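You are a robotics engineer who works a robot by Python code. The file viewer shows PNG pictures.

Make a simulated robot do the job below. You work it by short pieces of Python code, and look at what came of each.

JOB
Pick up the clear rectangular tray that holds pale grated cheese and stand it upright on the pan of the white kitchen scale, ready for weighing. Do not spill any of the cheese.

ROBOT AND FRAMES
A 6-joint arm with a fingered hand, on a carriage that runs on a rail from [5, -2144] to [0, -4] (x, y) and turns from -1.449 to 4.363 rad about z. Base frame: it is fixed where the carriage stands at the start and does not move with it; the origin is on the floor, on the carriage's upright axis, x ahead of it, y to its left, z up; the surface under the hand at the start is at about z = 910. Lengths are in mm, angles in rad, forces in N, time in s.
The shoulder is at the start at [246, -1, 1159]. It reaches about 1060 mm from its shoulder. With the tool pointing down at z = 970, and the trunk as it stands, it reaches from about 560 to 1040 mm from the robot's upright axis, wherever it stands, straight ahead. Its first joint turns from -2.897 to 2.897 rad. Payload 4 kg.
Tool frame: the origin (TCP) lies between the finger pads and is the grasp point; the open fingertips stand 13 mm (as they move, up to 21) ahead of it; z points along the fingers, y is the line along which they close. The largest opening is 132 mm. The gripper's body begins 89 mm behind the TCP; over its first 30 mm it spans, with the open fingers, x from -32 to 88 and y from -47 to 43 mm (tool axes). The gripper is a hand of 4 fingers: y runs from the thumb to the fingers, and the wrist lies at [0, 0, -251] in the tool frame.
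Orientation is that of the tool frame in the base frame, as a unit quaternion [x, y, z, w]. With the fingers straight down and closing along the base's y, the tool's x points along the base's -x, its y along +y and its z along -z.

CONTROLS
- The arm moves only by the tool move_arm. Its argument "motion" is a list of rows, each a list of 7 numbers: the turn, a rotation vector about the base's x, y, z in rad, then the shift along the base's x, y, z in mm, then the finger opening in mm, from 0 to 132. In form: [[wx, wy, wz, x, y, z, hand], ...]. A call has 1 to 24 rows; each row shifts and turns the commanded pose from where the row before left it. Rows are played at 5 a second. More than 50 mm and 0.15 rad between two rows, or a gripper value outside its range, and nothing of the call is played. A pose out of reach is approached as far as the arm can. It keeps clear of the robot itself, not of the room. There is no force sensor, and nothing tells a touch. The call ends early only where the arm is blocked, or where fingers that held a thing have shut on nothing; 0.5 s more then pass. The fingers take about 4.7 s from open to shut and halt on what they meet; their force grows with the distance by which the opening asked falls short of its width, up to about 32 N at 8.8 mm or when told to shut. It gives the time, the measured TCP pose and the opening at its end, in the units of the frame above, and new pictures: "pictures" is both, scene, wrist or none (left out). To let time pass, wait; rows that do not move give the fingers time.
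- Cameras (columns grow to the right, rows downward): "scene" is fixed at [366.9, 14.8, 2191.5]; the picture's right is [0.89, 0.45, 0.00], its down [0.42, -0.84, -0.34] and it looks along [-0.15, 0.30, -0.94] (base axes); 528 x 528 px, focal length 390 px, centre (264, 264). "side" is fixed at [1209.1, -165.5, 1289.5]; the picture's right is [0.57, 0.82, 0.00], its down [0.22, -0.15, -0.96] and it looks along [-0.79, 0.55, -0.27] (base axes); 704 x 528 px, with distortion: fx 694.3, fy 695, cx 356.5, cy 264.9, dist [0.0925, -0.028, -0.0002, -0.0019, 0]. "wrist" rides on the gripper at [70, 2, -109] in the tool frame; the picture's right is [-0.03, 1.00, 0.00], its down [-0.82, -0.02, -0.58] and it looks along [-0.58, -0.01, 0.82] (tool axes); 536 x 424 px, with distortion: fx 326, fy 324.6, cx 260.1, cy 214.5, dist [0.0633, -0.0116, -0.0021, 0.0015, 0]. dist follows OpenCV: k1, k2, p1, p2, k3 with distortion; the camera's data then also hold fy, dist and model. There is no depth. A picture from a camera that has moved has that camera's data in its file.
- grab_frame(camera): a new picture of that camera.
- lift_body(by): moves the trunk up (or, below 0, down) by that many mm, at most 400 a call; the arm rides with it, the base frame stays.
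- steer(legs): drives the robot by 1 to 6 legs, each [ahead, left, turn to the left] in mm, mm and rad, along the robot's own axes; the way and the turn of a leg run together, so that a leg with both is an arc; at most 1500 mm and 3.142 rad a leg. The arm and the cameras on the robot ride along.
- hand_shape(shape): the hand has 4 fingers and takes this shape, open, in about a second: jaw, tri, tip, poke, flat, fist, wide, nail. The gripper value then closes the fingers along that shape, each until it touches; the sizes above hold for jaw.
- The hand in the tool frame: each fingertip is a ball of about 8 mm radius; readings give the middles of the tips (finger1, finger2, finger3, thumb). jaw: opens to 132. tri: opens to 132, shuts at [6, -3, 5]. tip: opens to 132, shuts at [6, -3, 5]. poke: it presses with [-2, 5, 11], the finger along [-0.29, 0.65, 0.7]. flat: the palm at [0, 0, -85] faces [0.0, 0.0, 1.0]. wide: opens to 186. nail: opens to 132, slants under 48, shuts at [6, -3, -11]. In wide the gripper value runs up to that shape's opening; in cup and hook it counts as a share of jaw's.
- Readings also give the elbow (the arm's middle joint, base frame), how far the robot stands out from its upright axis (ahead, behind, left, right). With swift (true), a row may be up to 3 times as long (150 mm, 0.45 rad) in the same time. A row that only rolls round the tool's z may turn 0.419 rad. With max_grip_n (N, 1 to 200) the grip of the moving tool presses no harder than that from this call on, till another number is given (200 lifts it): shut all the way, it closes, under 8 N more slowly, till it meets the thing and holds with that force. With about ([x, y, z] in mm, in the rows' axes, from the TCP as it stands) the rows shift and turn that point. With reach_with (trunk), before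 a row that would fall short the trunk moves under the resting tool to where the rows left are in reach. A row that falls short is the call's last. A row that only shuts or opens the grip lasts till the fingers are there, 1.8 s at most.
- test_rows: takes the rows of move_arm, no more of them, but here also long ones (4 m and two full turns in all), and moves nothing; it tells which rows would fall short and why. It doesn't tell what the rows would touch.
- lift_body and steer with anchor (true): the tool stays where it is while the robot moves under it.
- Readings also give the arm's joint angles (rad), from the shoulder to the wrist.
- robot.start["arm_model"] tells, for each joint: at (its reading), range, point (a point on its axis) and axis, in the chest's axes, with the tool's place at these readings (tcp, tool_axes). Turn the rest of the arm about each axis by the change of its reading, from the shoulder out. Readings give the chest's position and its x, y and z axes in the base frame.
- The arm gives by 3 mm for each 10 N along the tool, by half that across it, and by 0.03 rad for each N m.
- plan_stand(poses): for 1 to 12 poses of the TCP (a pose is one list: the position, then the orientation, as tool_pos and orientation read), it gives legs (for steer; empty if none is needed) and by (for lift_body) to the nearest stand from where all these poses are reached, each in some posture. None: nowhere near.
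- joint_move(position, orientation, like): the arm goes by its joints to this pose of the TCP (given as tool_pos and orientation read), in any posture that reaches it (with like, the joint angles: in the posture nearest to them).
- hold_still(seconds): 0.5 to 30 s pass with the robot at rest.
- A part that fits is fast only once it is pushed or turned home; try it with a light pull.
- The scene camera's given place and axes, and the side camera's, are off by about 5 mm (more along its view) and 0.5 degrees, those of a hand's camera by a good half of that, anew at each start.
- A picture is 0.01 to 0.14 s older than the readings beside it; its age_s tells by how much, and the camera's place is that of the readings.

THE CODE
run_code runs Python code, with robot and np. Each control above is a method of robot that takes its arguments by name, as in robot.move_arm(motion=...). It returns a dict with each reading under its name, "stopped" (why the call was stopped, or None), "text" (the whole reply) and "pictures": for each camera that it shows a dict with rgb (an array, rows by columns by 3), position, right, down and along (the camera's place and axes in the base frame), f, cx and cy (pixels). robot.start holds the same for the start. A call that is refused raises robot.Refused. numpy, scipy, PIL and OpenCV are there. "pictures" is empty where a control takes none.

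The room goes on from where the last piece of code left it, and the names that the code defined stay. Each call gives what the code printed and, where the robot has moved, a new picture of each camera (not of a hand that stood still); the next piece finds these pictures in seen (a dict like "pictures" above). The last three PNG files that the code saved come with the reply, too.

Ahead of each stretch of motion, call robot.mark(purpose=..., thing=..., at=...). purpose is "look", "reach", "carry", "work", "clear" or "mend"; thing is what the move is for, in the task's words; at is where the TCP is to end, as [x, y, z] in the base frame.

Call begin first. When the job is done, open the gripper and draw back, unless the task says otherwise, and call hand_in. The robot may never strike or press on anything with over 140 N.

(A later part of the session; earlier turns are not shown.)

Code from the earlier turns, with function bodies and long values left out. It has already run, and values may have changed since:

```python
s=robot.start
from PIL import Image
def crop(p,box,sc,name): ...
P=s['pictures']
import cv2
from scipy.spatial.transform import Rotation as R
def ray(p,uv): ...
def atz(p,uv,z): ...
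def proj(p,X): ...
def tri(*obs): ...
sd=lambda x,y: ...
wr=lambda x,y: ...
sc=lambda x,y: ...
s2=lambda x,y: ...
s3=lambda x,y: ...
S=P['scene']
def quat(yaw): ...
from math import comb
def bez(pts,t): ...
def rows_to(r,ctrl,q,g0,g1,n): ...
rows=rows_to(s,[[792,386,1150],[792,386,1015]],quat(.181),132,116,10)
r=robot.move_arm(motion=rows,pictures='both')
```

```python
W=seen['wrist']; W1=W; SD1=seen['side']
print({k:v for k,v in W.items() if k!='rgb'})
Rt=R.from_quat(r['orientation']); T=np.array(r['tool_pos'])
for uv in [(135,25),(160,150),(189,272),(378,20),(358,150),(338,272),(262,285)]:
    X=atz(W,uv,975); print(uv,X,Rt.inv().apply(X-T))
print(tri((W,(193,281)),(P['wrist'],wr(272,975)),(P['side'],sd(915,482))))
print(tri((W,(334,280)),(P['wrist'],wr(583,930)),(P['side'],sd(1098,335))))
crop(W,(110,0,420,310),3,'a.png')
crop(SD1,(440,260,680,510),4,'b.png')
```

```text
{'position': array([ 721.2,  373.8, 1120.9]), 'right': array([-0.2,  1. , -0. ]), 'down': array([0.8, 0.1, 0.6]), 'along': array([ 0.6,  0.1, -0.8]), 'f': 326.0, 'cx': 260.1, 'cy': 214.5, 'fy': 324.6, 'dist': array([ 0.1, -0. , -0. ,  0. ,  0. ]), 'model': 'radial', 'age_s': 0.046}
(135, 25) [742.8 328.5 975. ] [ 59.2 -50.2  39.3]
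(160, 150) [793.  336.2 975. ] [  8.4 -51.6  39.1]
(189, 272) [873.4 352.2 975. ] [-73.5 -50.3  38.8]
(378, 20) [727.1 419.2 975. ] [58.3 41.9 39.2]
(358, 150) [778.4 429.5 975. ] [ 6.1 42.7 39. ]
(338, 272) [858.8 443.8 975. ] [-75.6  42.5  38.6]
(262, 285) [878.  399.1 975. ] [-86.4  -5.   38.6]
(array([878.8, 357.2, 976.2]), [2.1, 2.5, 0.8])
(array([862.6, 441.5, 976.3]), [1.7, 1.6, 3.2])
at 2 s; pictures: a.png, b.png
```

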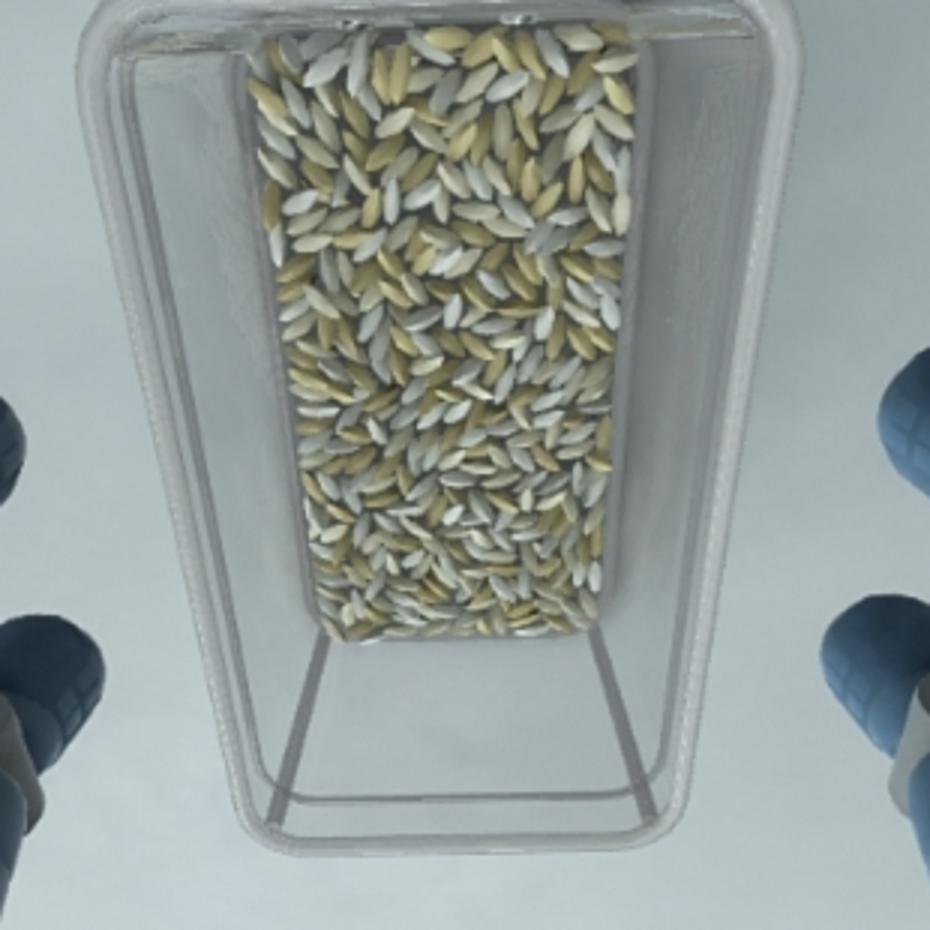

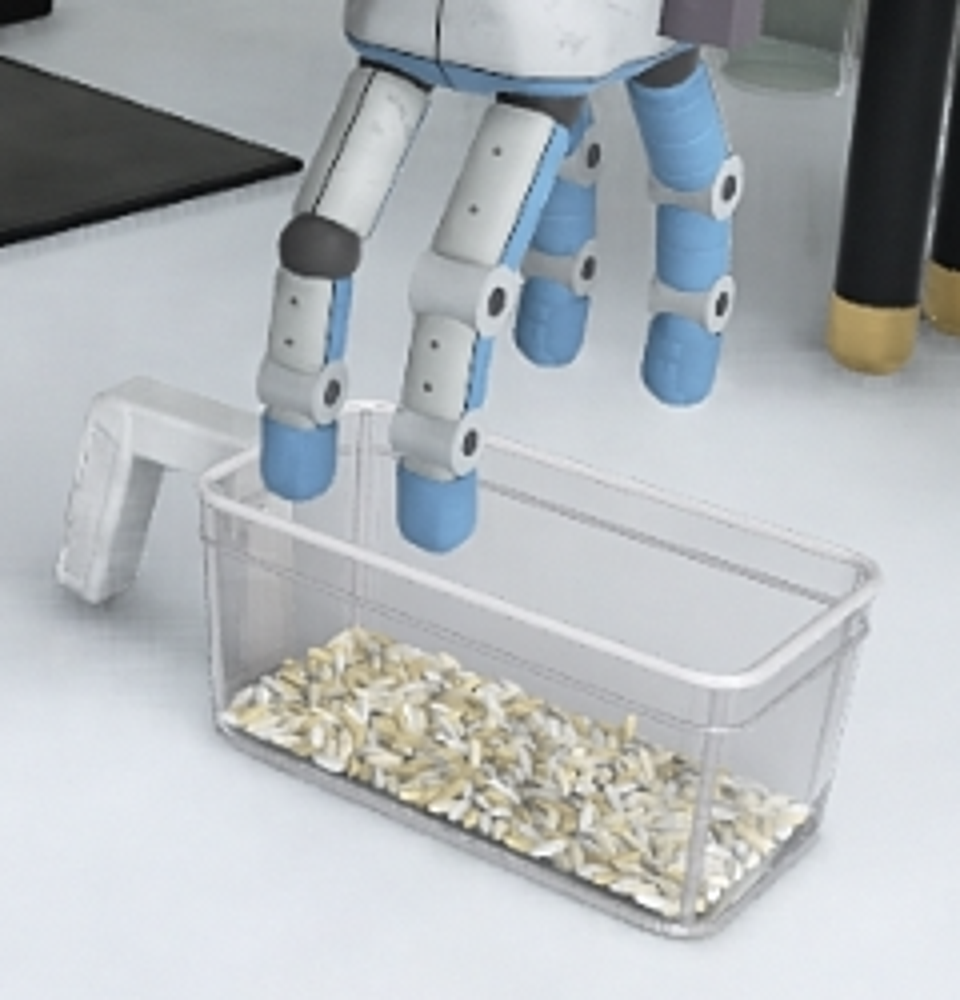

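```python
tips=T+Rt.apply(np.array(r['fingertips']))
print(proj(W,tips)); print(proj(SD1,tips))
def draw(p,X,box,scl,name):
    im=np.array(Image.fromarray(p['rgb']).crop(box).resize(((box[2]-box[0])*scl,(box[3]-box[1])*scl),Image.BICUBIC))
    for u,v in proj(p,X): cv2.circle(im,(int((u+.5-box[0])*scl),int((v+.5-box[1])*scl)),4,(255,0,0),-1)
    Image.fromarray(im).save(name)
draw(W,tips,(0,80,536,300),2,'a.png'); draw(SD1,tips,(480,300,660,420),5,'b.png')
```

```text
[[436.  152.9]
 [409.4 230.1]
 [133.8 236. ]
 [104.  165. ]]
[[581.6 337.8]
 [614.5 348.1]
 [555.  382.8]
 [520.5 369.8]]
at 2 s; pictures: a.png, b.png
```

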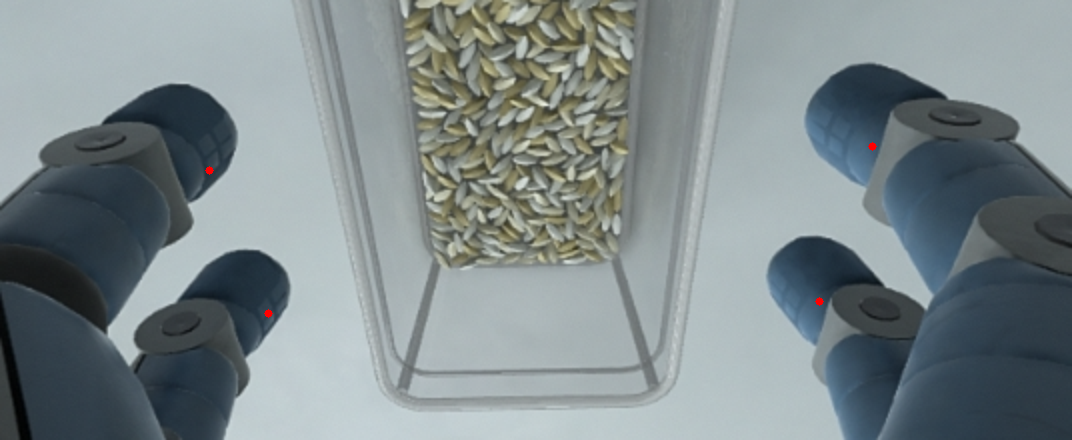

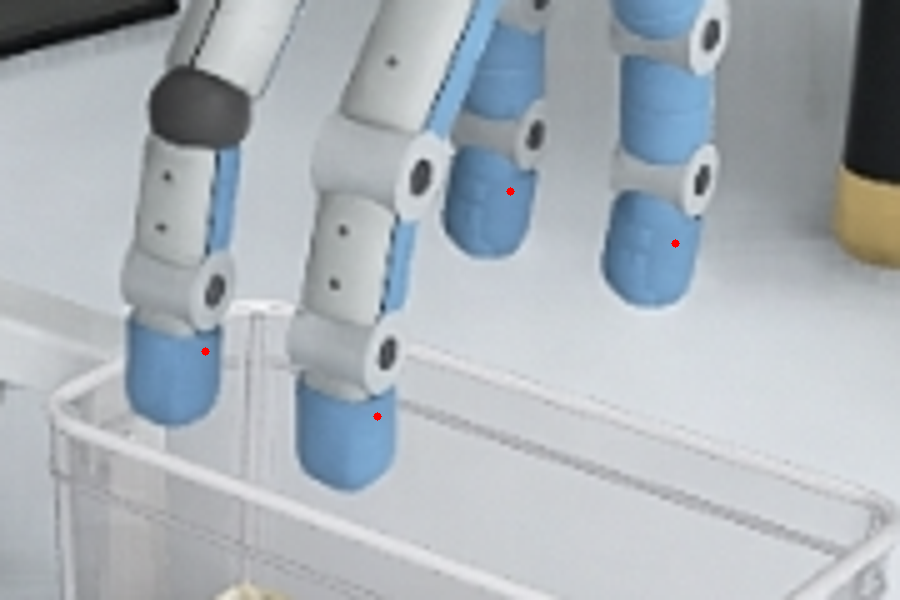

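```python
rows=[[0,0,0,0,0,dz,116] for dz in (-7,-14,-14,-8,-3)]+[[0,0,0,0,0,0,70],[0,0,0,0,0,0,70]]
robot.mark(purpose='reach',thing='clear tray of grated cheese',at=[792,386,968])
r=robot.move_arm(motion=rows,max_grip_n=16,pictures='both'); print(r['text'])
rg=r
crop(r['pictures']['side'],(440,260,680,510),4,'b.png')
```

```text
t: 5.5
tool_pos: [791.0, 386.4, 968.4]
orientation: [-0.09, 0.996, -0.001, -0.002]
grip_width: 80.0
shape: jaw
fingertips: [[17.8, 46.2, 4.8], [-16.9, 46.5, 4.8], [-18.5, -49.2, 5.1], [17.9, -49.9, 4.5]]
joint angles: [-0.618, 0.845, 0.0, 1.361, 0.0, 0.941, -1.131]
elbow: [527.9, 197.9, 1413.3]
joints allow a turn about the tool's z of: [4.014, -1.745]
trunk travel left (down, up): [-474.0, 154.0]
robot x, y, heading: [-0.4, 1.8, -0.001]
stands out: [855.0, 300.0, 463.0, 2374.0]
chest position: [246.1, -1.4, 1158.5]
chest axes: [[1.0, 0.0, 0.0], [0.0, 1.0, 0.0], [0.0, 0.0, 1.0]]
Traceback (most recent call last):
  File "code9", line 6, in <module>
    crop(r['pictures']['side'],(440,260,680,510),4,'b.png')
         ~~~~~~~~~~~~~^^^^^^^^
KeyError: 'side'
at 5 s; pictures: scene, wrist, side
```

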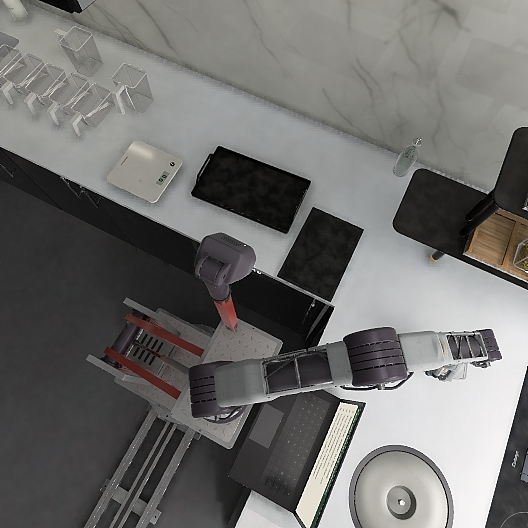

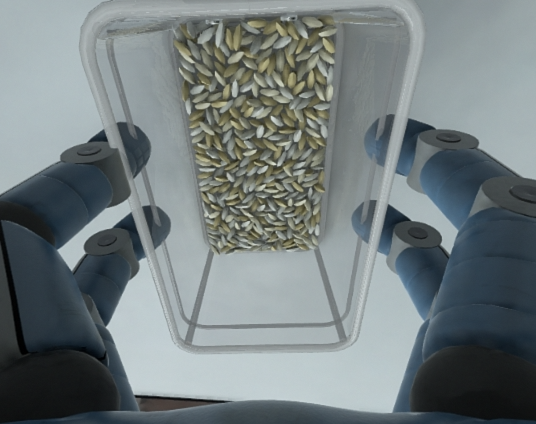

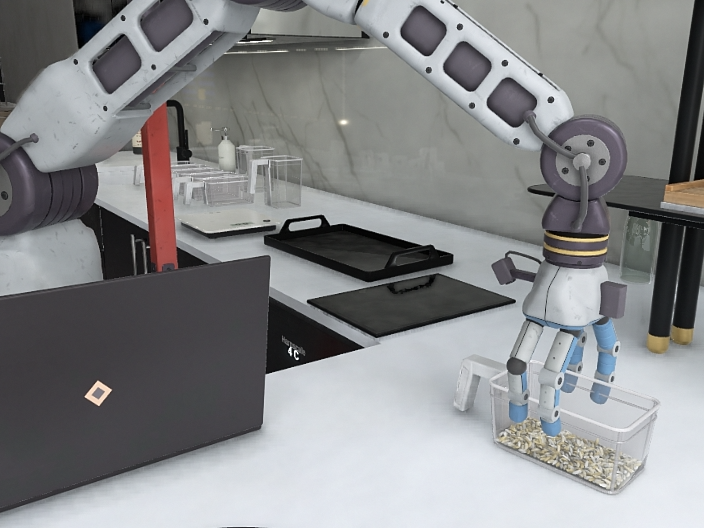

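```python
WG=seen['wrist']; SG=seen['side']; SC=seen['scene']
crop(SG,(440,290,680,510),4,'b.png')
crop(SC,(160,290,340,470),6,'a.png')
for z in (900,950): print([atz(SC,a,z) for a in [(282,342),(231,449),(171,416),(228,314)]])
```

```text
[array([330.7, 217.1, 900. ]), array([ 333.7, -139.3,  900. ]), array([ 124.2, -141.9,  900. ]), array([127.3, 219. , 900. ])]
[array([332.1, 209.3, 950. ]), array([ 335. , -133.4,  950. ]), array([ 133.6, -135.8,  950. ]), array([136.6, 211.1, 950. ])]
at 5 s; pictures: b.png, a.png
```

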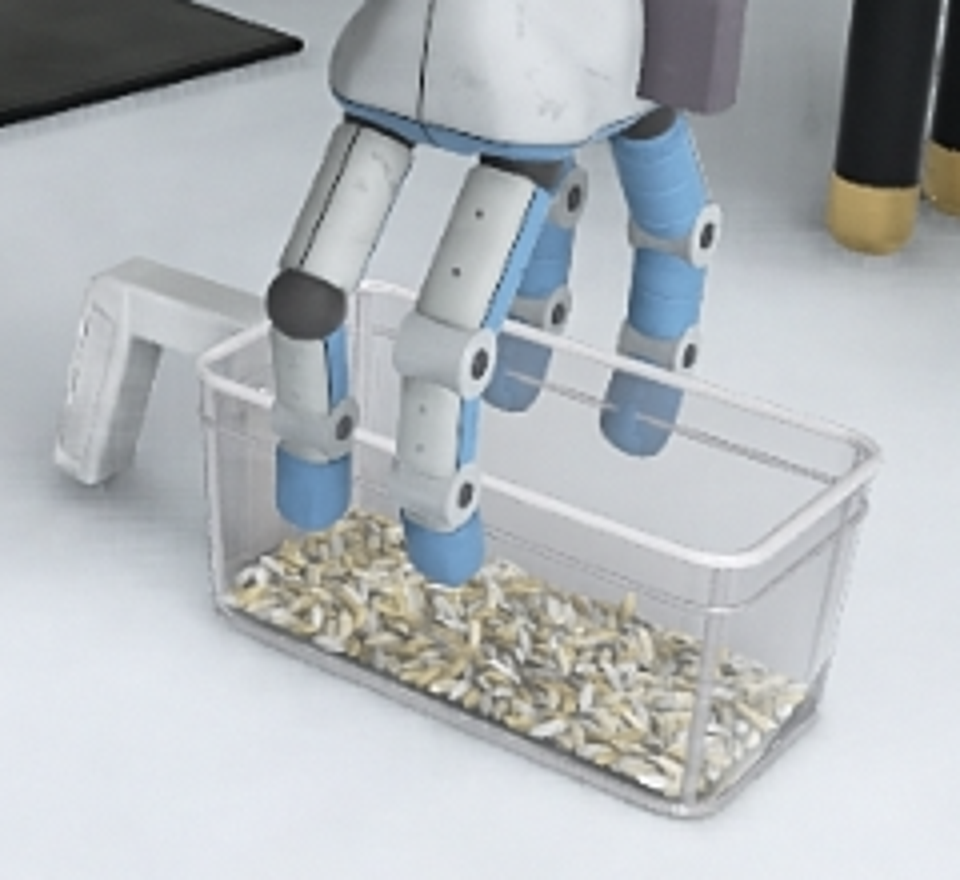

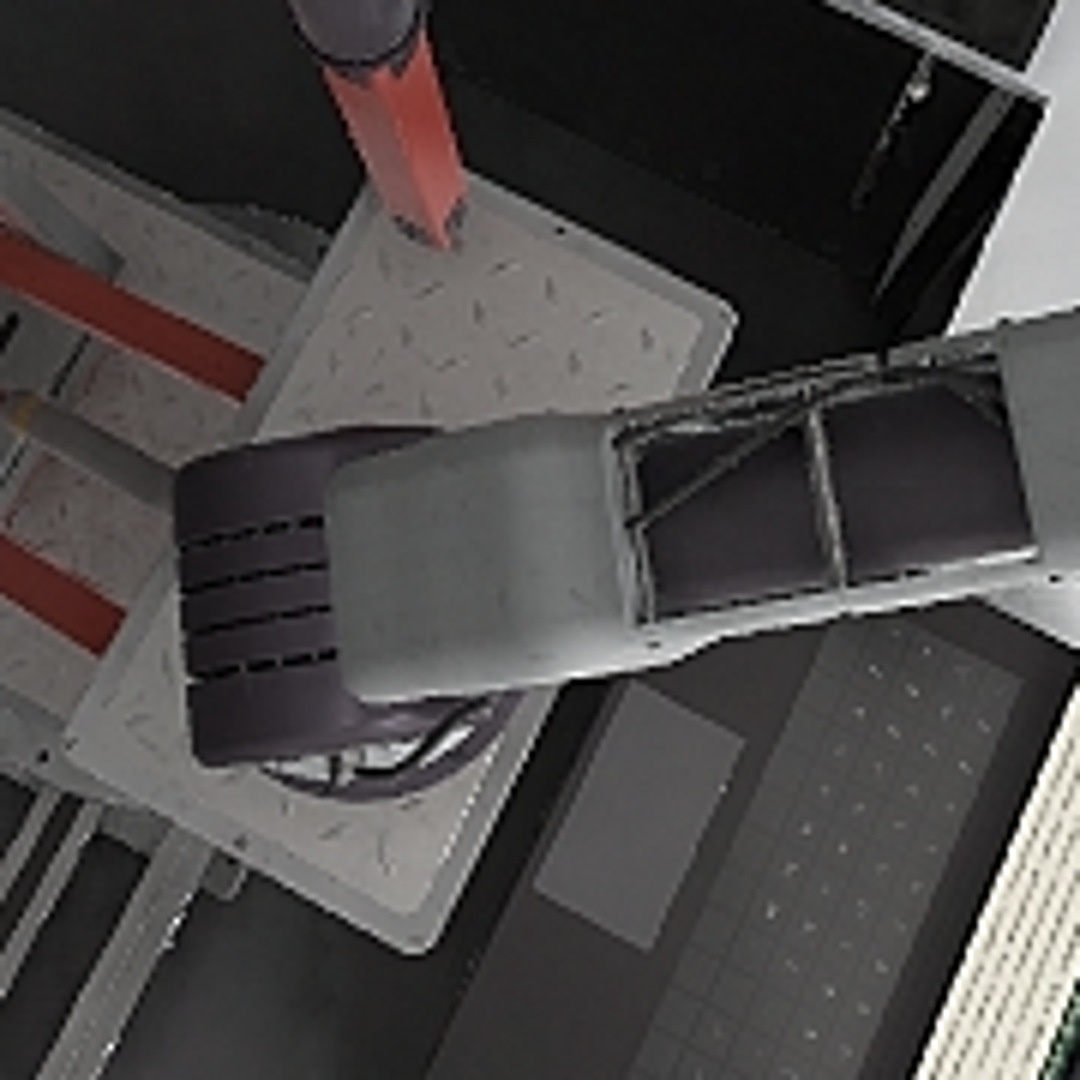

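```python
robot.mark(purpose='carry',thing='clear tray of grated cheese',at=[-425,555,988])
r=robot.lift_body(by=100); print(r['text'])
```

```text
t: 7.2
tool_pos: [792.9, 386.6, 1066.0]
orientation: [-0.09, 0.996, -0.001, -0.002]
grip_width: 79.6
shape: jaw
fingertips: [[17.8, 46.2, 4.8], [-16.9, 46.5, 4.8], [-18.5, -49.2, 5.1], [17.9, -49.9, 4.5]]
joint angles: [-0.553, 1.021, 0.0, 1.002, 0.0, 1.122, -1.197]
elbow: [490.4, 203.0, 1445.2]
trunk travel left (down, up): [-574.0, 54.0]
robot x, y, heading: [-0.4, 1.8, -0.001]
stands out: [852.0, 300.0, 463.0, 2374.0]
chest position: [165.0, -0.6, 1259.4]
chest axes: [[1.0, -0.0001, 0.0], [0.0001, 1.0, 0.0], [0.0, 0.0, 1.0]]
at 7 s; pictures: scene, wrist, side
```

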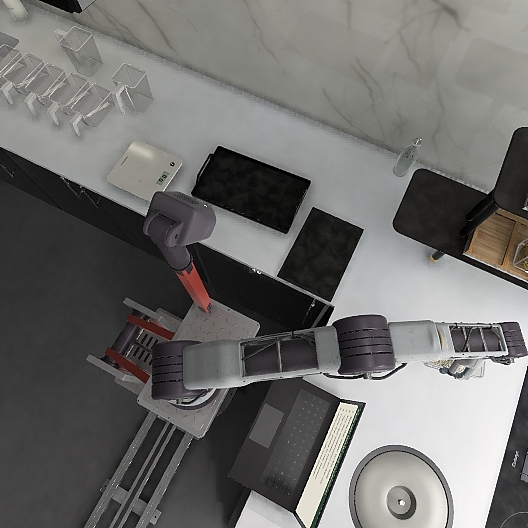

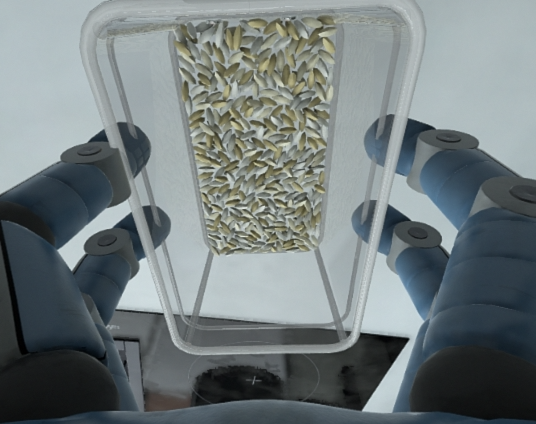

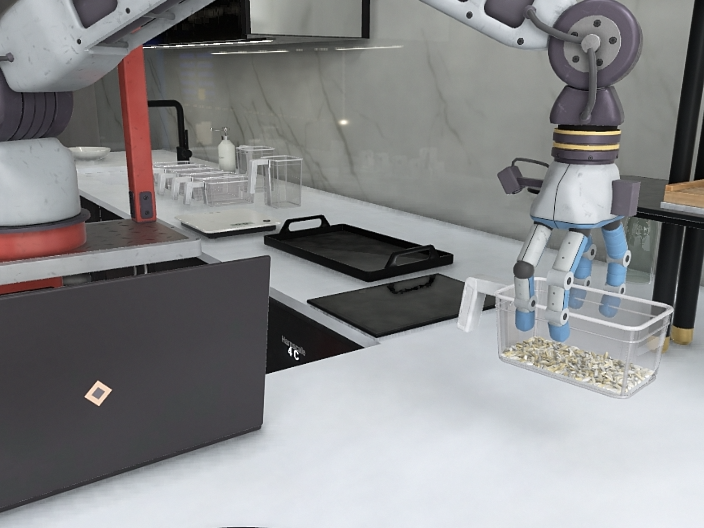

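```python
rows=rows_to(r,[[536,410,1066]],quat(0),70,70,12)
t=robot.test_rows(motion=rows+[[0,0,0,19,15,-80,70]])['text']; print(t)
assert 'every row is in reach' in t
robot.mark(purpose='carry',thing='clear tray of grated cheese',at=[-425,555,988])
r=robot.move_arm(motion=rows); print(r['text'])
if r['stopped'] is None and abs(r['grip_width']-80)<4 and np.hypot(*r['tool_pos'][:2])<685:
    r=robot.steer(legs=[[0,0,1.571]]); print(r['text'])
```

```text
every row is in reach
fingertips at the last pose, as now bent (base frame): [[536.0, 471.0, 983.0], [572.0, 472.0, 983.0], [572.0, 376.0, 983.0], [536.0, 375.0, 983.0]]
t: 9.9
tool_pos: [534.3, 409.4, 1069.0]
orientation: [-0.001, 1.0, 0.0, 0.001]
grip_width: 79.6
shape: jaw
fingertips: [[17.8, 46.2, 4.8], [-16.9, 46.5, 4.8], [-18.5, -49.2, 5.1], [17.9, -49.9, 4.5]]
joint angles: [-0.84, 0.621, 0.0, 1.817, -0.003, 0.702, -0.731]
elbow: [353.5, 207.7, 1578.8]
joints allow a turn about the tool's z of: [3.665, -2.269]
trunk travel left (down, up): [-574.0, 54.0]
robot x, y, heading: [-0.4, 1.8, -0.001]
stands out: [598.0, 300.0, 483.0, 2374.0]
chest position: [164.8, -0.5, 1259.5]
chest axes: [[1.0, 0.0, 0.0], [0.0, 1.0, -0.0001], [0.0, 0.0001, 1.0]]
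t: 14.0
tool_pos: [-416.7, 531.5, 1069.1]
orientation: [0.711, -0.703, 0.0, -0.001]
grip_width: 79.6
shape: jaw
fingertips: [[17.8, 46.2, 4.8], [-16.9, 46.5, 4.8], [-18.5, -49.2, 5.1], [17.9, -49.9, 4.5]]
joint angles: [-0.84, 0.621, 0.0, 1.815, -0.003, 0.703, -0.731]
elbow: [-211.3, 348.2, 1580.3]
trunk travel left (down, up): [-574.0, 54.0]
robot x, y, heading: [0.6, -1.4, 1.579]
stands out: [598.0, 2374.0, 483.0, 238.0]
chest position: [-1.8, 163.6, 1259.2]
chest axes: [[-0.009, 1.0, 0.0], [-1.0, -0.009, -0.0001], [-0.0001, 0.0, 1.0]]
at 14 s; pictures: scene, wrist, side
```

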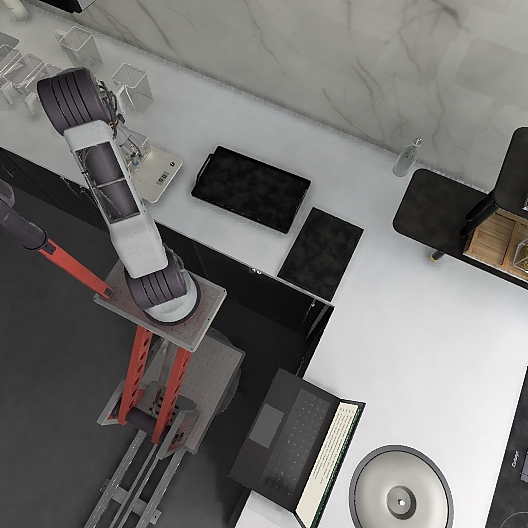

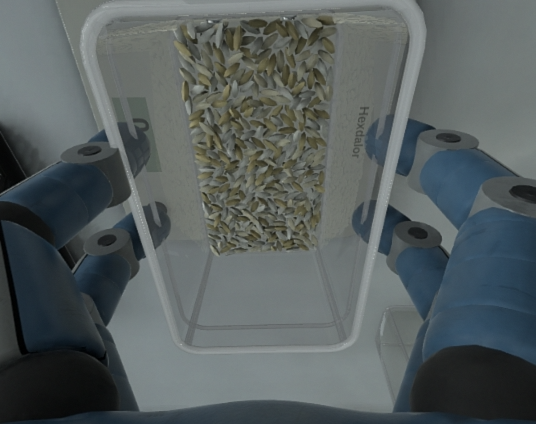

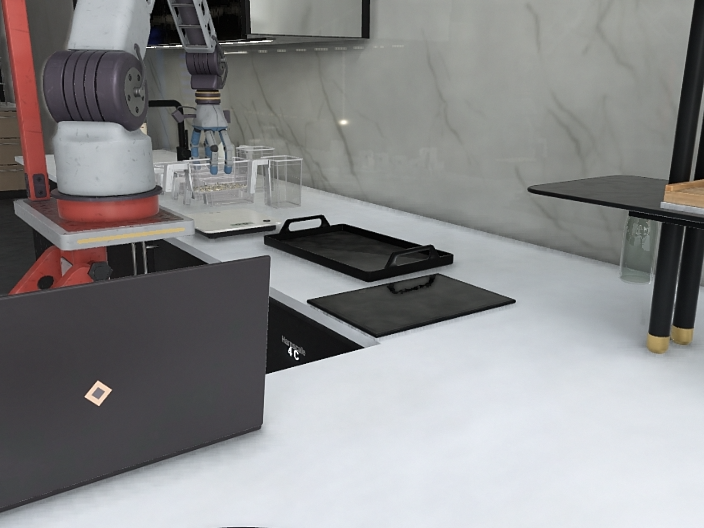

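```python
W=seen['wrist']; W2=W; SD2=seen['side']
print(W['position'])
print('logo',tri((W,(360,132)),(P['scene'],sc(311,357))),tri((W,(360,132)),(P['side'],s2(388,556))))
for z in (925,930,935):
    print(z,'logo',atz(W,(360,132),z),'edge+x',atz(W,(56,0),z),atz(W,(95,120),z),'far',atz(W,(185,239),z),atz(W,(340,236),z),'disp',atz(W,(145,97),z),atz(W,(161,171),z))
im=cv2.convertScaleAbs(W['rgb'],alpha=2.2,beta=-80); crop(im,(0,0,536,424),2,'a.png')
T=np.array(r['tool_pos']);Rt=R.from_quat(r['orientation'])
draw(SD2,T+Rt.apply(np.array(r['fingertips'])),(160,130,300,250),8,'b.png')
crop(P['side'],(170,195,290,250),10,'c.png')
```

```text
[-418.9  459.  1176.8]
logo (array([-484.3,  543. ,  963.1]), [0.1, 0.1]) (array([-494.5,  560.5,  927.1]), [3.3, 3.3])
925 logo [-496.  558.  925.] edge+x [-289.7  470.2  925. ] [-289.   545.8  925. ] far [-339.9  666.5  925. ] [-493.9  664.8  925. ] disp [-331.3  528.6  925. ] [-330.9  590.2  925. ]
930 logo [-494.5  556.1  930. ] edge+x [-292.3  469.9  930. ] [-291.6  544.   930. ] far [-341.5  662.3  930. ] [-492.4  660.7  930. ] disp [-333.1  527.2  930. ] [-332.6  587.6  930. ]
935 logo [-492.9  554.1  935. ] edge+x [-294.9  469.7  935. ] [-294.2  542.3  935. ] far [-343.1  658.2  935. ] [-490.9  656.6  935. ] disp [-334.8  525.8  935. ] [-334.4  585.   935. ]
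at 14 s; pictures: a.png, b.png, c.png
```

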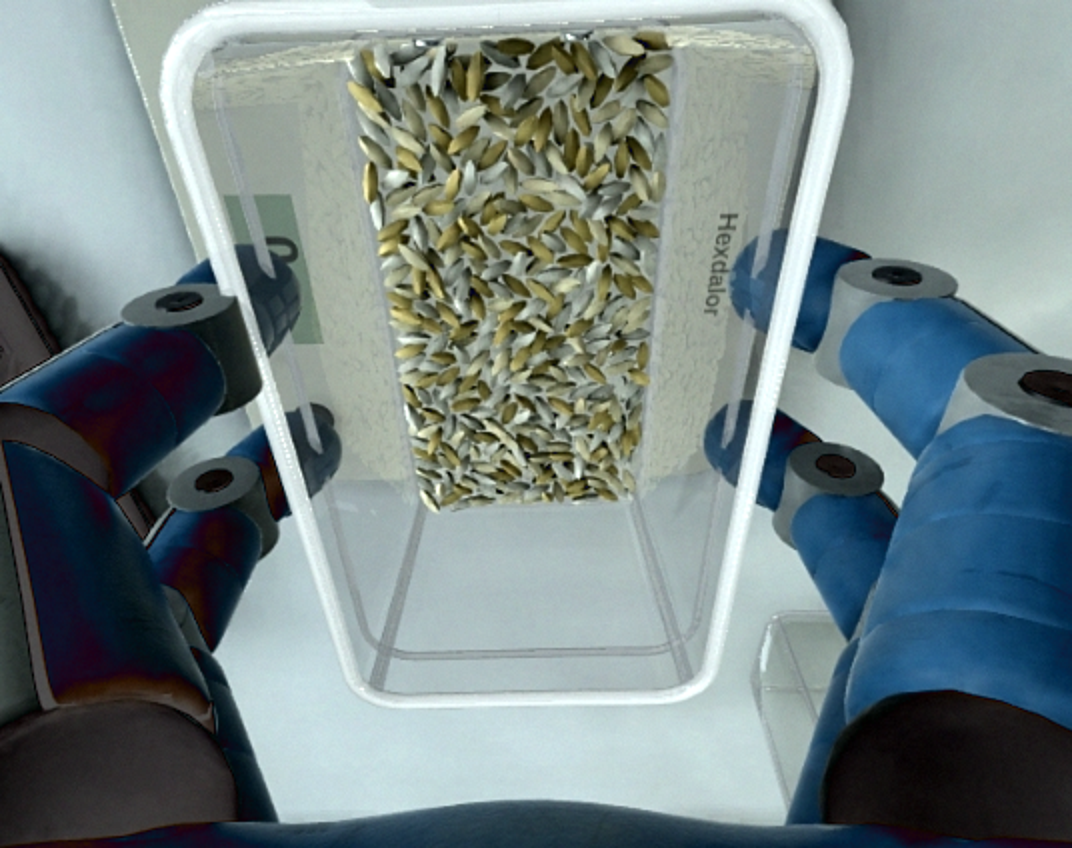

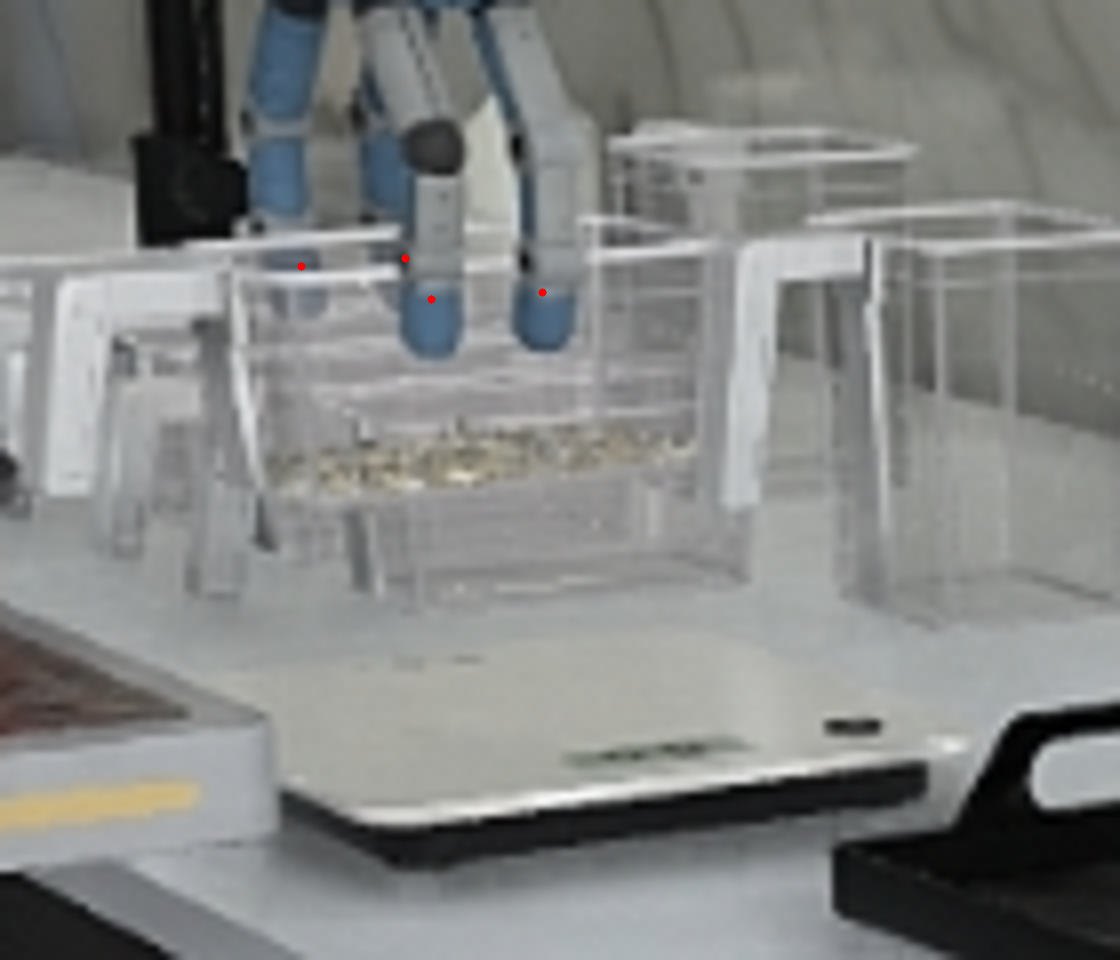

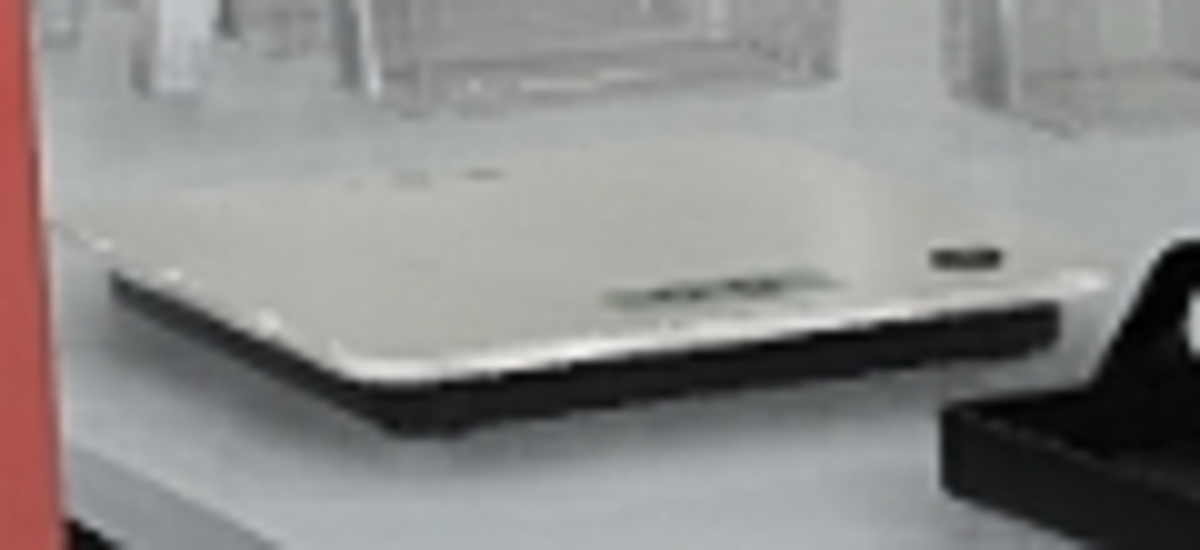

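```python
def atx(p,uv,x):
    o,v=ray(p,uv); return o+v*(x-o[0])/v[0]
s4=lambda x,y:(160+x/8-.5,130+y/8-.5)
print('rim',atx(SD2,s4(330,274),-373),atx(SD2,s4(650,251),-373))
print('cheese bottom',atx(SD2,s4(340,500),-383),atx(SD2,s4(660,468),-383))
print('display',atx(SD2,s4(660,752),-321),'logo',atx(SD2,s4(430,662),-494),'edge',atx(SD2,s4(660,778),-293))
print('tip ends',atx(SD2,s4(432,359),-368),atx(SD2,s4(545,353),-368), (T+Rt.apply(np.array(r['fingertips']))))
tg=np.array(rg['tool_pos'])+R.from_quat(rg['orientation']).apply(np.array(rg['fingertips']))
print(tg)
s5=lambda x,y:(440+x/4-.5,290+y/4-.5)
for uv,t in zip([(510,385),(637,425),(447,550),(313,497)],tg):
    o,v=ray(SG,s5(*uv)); k=((t-o)[:2]@v[:2])/(v[:2]@v[:2]); print(o+k*v-t)
```

```text
rim [-373.   485.5 1073.4] [-373.   589.4 1073.3]
cheese bottom [-383.   488.1 1004.1] [-383.   594.  1004.3]
display [-321.   559.9  928.6] logo [-494.   561.2  927.9] edge [-293.   546.3  927.3]
tip ends [-368.   513.9 1046.6] [-368.   550.5 1045.6] [[-462.7  513.2 1064.2]
 [-463.4  547.9 1064.3]
 [-367.7  550.6 1064.1]
 [-366.6  514.2 1064.6]]
[[765.2 428.6 963.6]
 [799.3 435.2 963.5]
 [818.  341.3 963.3]
 [782.3 334.1 964.1]]
[-2.  -1.5 -8.2]
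[-1.1 -0.8 -7.6]
[-2.8 -2.2 -7.2]
[-2.8 -2.4 -7.3]
at 14 s; pictures: none, as the robot has not moved
```

```python
robot.mark(purpose='carry',thing='clear tray of grated cheese',at=[-415,551,996])
rows=rows_to(r,[[-415,551,1055],[-415,551,1030],[-415,551,1003],[-415,551,996]],quat(np.pi/2),70,70,11)
print(np.array(rows))
r=robot.move_arm(motion=rows); print(r['text'])
SD3=robot.grab_frame(camera='side')['pictures']['side']; SC3=robot.grab_frame(camera='scene')['pictures']['scene']
crop(SD3,(160,130,300,250),8,'b.png'); crop(SC3,(100,120,200,220),9,'a.png')
```

```text
[[ -0.    0.   -0.    0.2   1.8  -1.3  70. ]
 [ -0.    0.   -0.    0.4   4.2  -4.   70. ]
 [ -0.    0.   -0.    0.4   4.8  -6.9  70. ]
 [ -0.    0.   -0.    0.4   4.   -9.5  70. ]
 [ -0.    0.   -0.    0.2   2.6 -11.5  70. ]
 [ -0.    0.   -0.    0.1   1.4 -12.   70. ]
 [ -0.    0.   -0.    0.    0.5 -10.9  70. ]
 [ -0.    0.   -0.    0.    0.1  -8.4  70. ]
 [ -0.    0.   -0.    0.    0.   -5.3  70. ]
 [ -0.    0.   -0.    0.    0.   -2.6  70. ]
 [ -0.    0.   -0.    0.    0.   -0.7  70. ]]
t: 16.6
tool_pos: [-413.8, 550.8, 996.0]
orientation: [0.707, -0.707, 0.0, 0.0]
grip_width: 79.6
shape: jaw
fingertips: [[17.8, 46.2, 4.8], [-16.9, 46.5, 4.8], [-18.5, -49.2, 5.1], [17.9, -49.9, 4.5]]
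joint angles: [-0.81, 0.766, 0.0, 1.784, -0.002, 0.592, -0.752]
elbow: [-240.0, 384.3, 1537.5]
joints allow a turn about the tool's z of: [3.665, -2.269]
trunk travel left (down, up): [-574.0, 54.0]
robot x, y, heading: [0.6, -1.4, 1.579]
stands out: [618.0, 2374.0, 482.0, 238.0]
chest position: [-1.5, 163.7, 1259.1]
chest axes: [[-0.008, 1.0, 0.0], [-1.0, -0.008, 0.0], [0.0, 0.0, 1.0]]
at 17 s; pictures: scene, wrist, side, b.png, a.png
```

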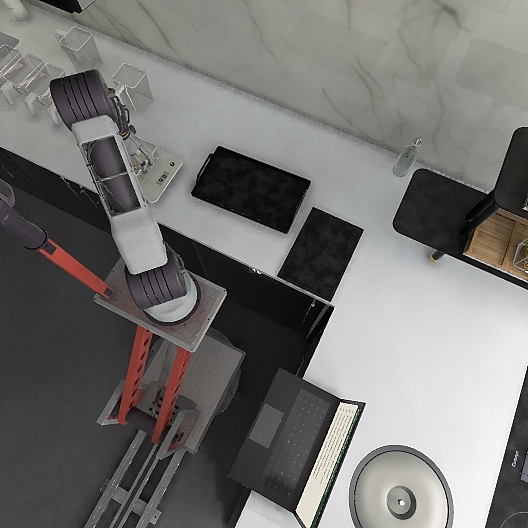

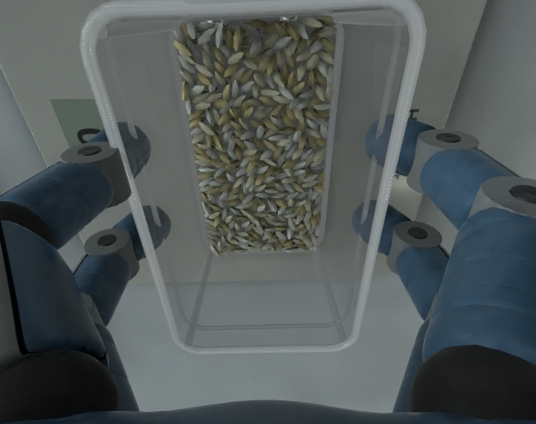

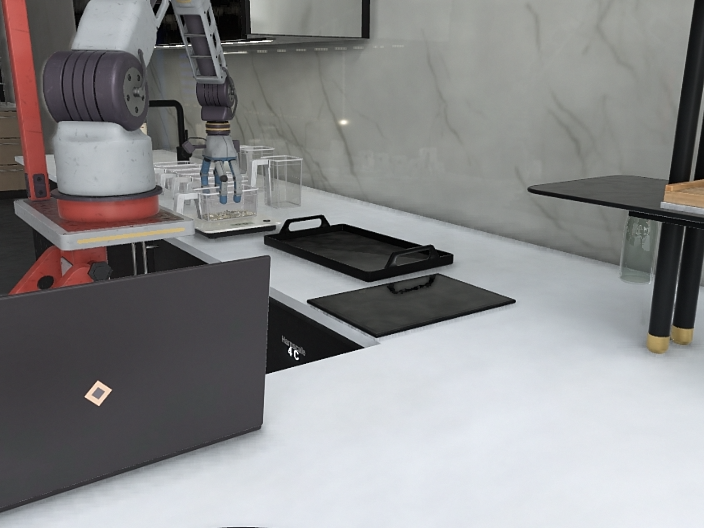

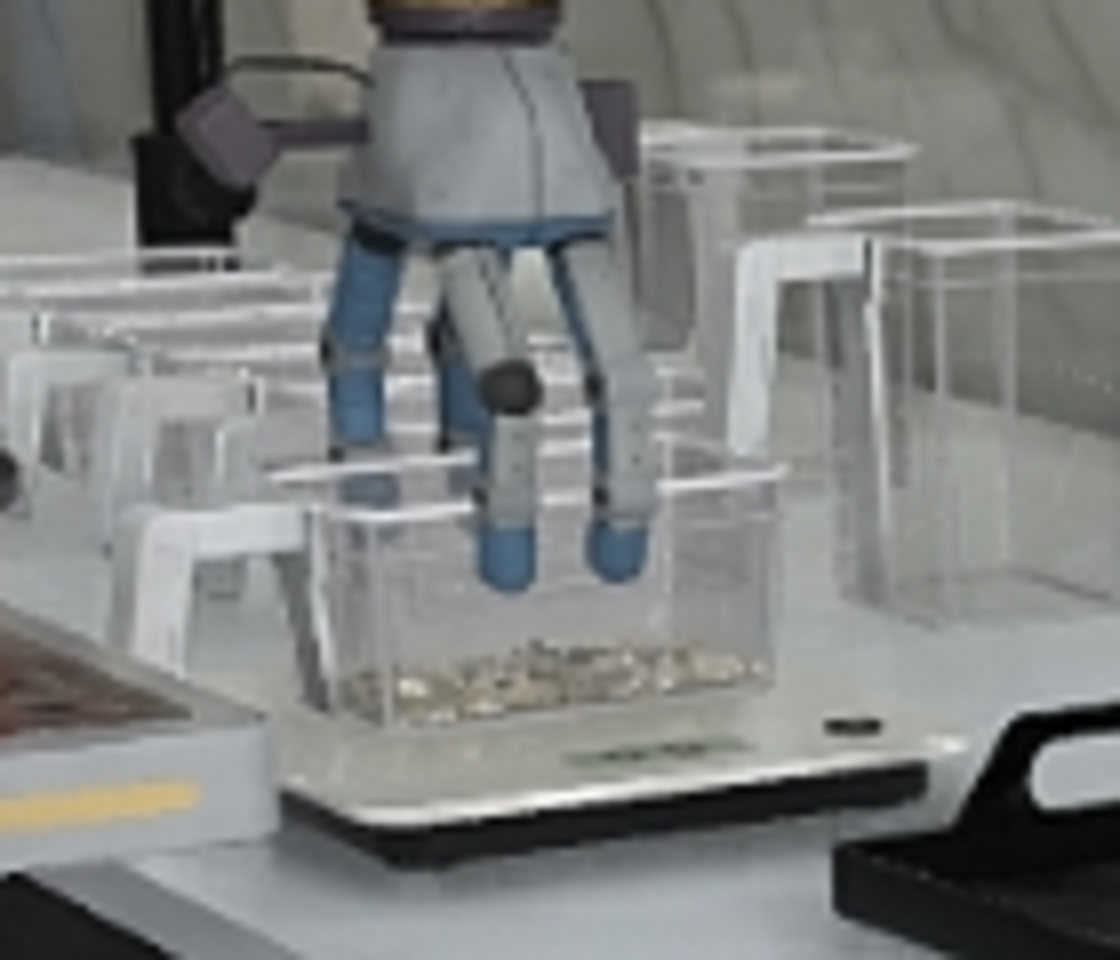

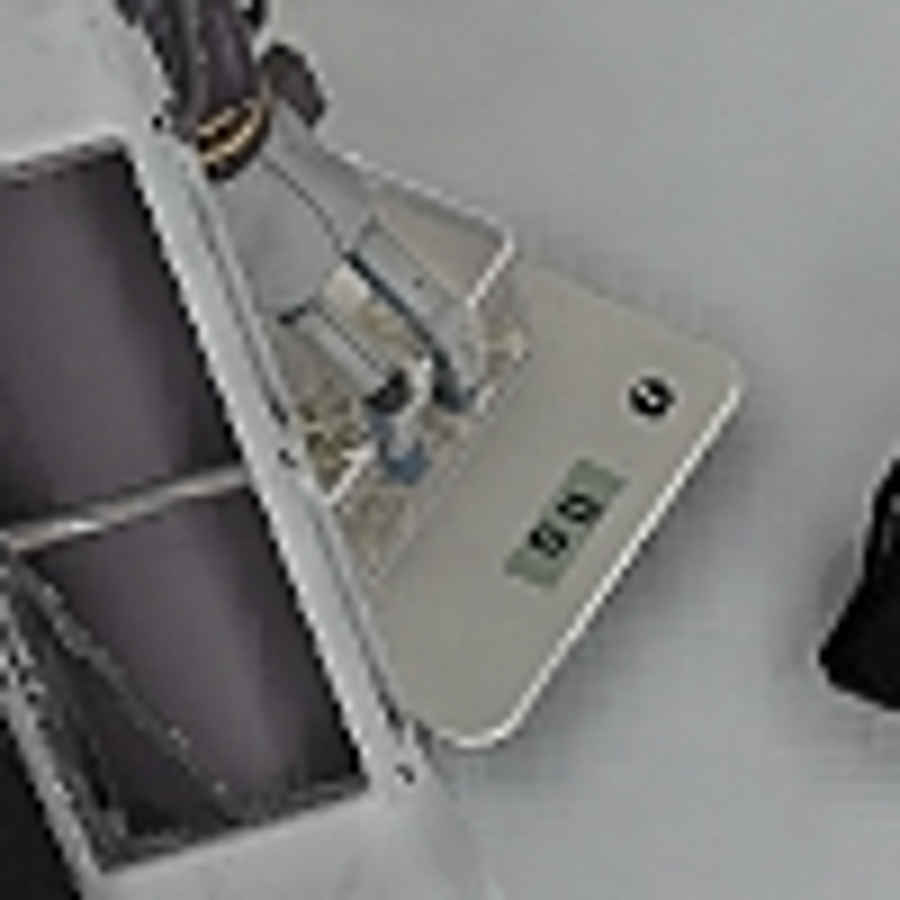

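```python
W3=seen['wrist']; print(W3['position'],W2['position'],WG['position'])
def enh(p): return np.clip((p['rgb'].astype(float)-30)*2.2,0,255).astype(np.uint8)
crop(enh(W2),(40,0,200,180),6,'a.png'); crop(enh(W3),(0,0,160,180),6,'b.png')
for z in (925,930,935,940):
    print(z,atz(W2,(56,0),z),atz(W2,(95,120),z),'|',atz(W3,(0,66),z),atz(W3,(46,163),z),'| far',atz(W2,(185,239),z),atz(W3,(180,284),z))
g=lambda p:cv2.cvtColor(p['rgb'],cv2.COLOR_RGB2GRAY)[20:250,200:320].astype(np.float32)
print(cv2.phaseCorrelate(g(W2),g(W3)),cv2.phaseCorrelate(g(WG),g(W3)))
```

```text
[-416.7  481.7 1104.4] [-418.9  459.  1176.8] [ 721.6  375.5 1077. ]
925 [-289.7  470.2  925. ] [-289.   545.8  925. ] | [-287.2  515.4  925. ] [-287.3  568.   925. ] | far [-339.9  666.5  925. ] [-348.3  674.8  925. ]
930 [-292.3  469.9  930. ] [-291.6  544.   930. ] | [-290.8  514.5  930. ] [-290.9  565.6  930. ] | far [-341.5  662.3  930. ] [-350.2  669.4  930. ]
935 [-294.9  469.7  935. ] [-294.2  542.3  935. ] | [-294.4  513.5  935. ] [-294.5  563.2  935. ] | far [-343.1  658.2  935. ] [-352.1  664.   935. ]
940 [-297.4  469.5  940. ] [-296.8  540.6  940. ] | [-298.1  512.6  940. ] [-298.1  560.8  940. ] | far [-344.6  654.1  940. ] [-354.   658.7  940. ]
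((0.4271343685018323, -0.22544474643072476), 0.6704768289460076) ((-0.16142205448640823, 0.018332932738800878), 0.7288936156696744)
at 17 s; pictures: a.png, b.png
```

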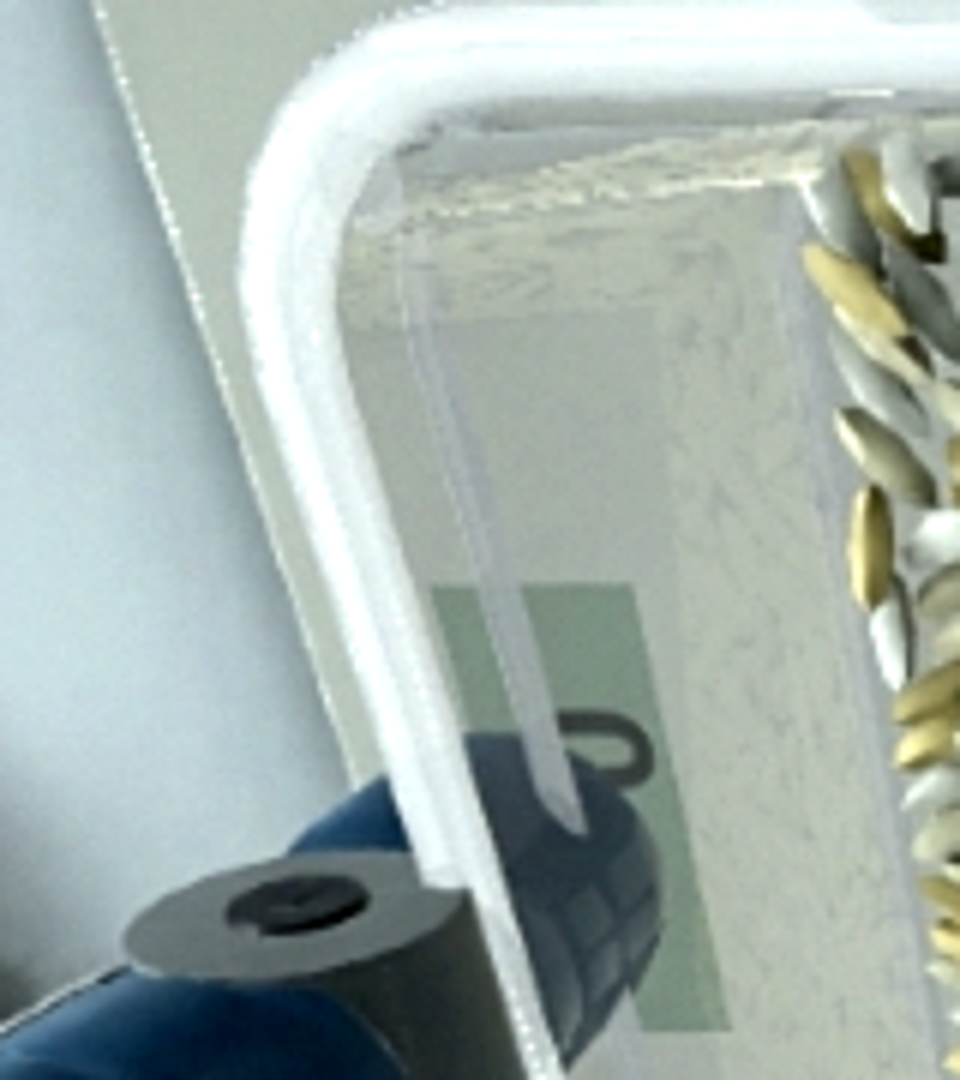

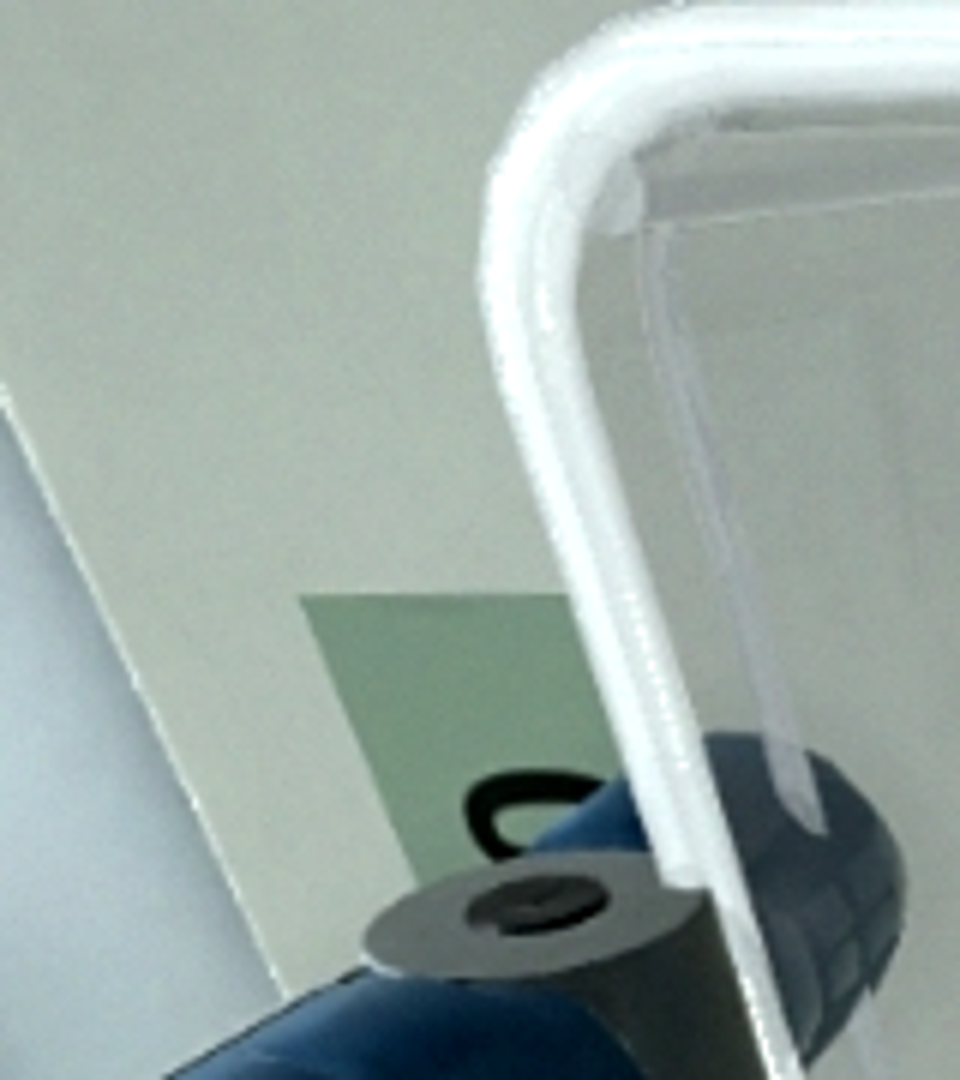

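```python
robot.mark(purpose='carry',thing='clear tray of grated cheese',at=[-415,551,993])
r=robot.move_arm(motion=[[0,0,0,0,0,-1.5,70],[0,0,0,0,0,-1.2,70]],pictures='both'); print(r['text'])
W4=r['pictures']['wrist']; print(W4['position'],cv2.phaseCorrelate(g(W3),g(W4)))
crop(r['pictures']['scene'],(100,120,200,220),9,'a.png')
```

```text
t: 17.1
tool_pos: [-414.0, 551.4, 993.9]
orientation: [0.708, -0.706, 0.0, 0.0]
grip_width: 79.5
shape: jaw
fingertips: [[17.8, 46.2, 4.8], [-16.9, 46.5, 4.8], [-18.5, -49.2, 5.1], [17.9, -49.9, 4.5]]
joint angles: [-0.81, 0.77, 0.0, 1.782, -0.002, 0.59, -0.752]
elbow: [-238.4, 386.9, 1537.9]
joints allow a turn about the tool's z of: [3.665, -2.269]
trunk travel left (down, up): [-574.0, 54.0]
robot x, y, heading: [0.6, -1.4, 1.579]
stands out: [619.0, 2374.0, 482.0, 238.0]
chest position: [-1.5, 163.6, 1259.2]
chest axes: [[-0.0079, 1.0, 0.0], [-1.0, -0.0079, 0.0], [0.0, 0.0, 1.0]]
[-416.2  480.2 1102.1] ((-0.029986629512514185, -0.8873547654550293), 0.899599699013763)
at 17 s; pictures: scene, wrist, side, a.png
```

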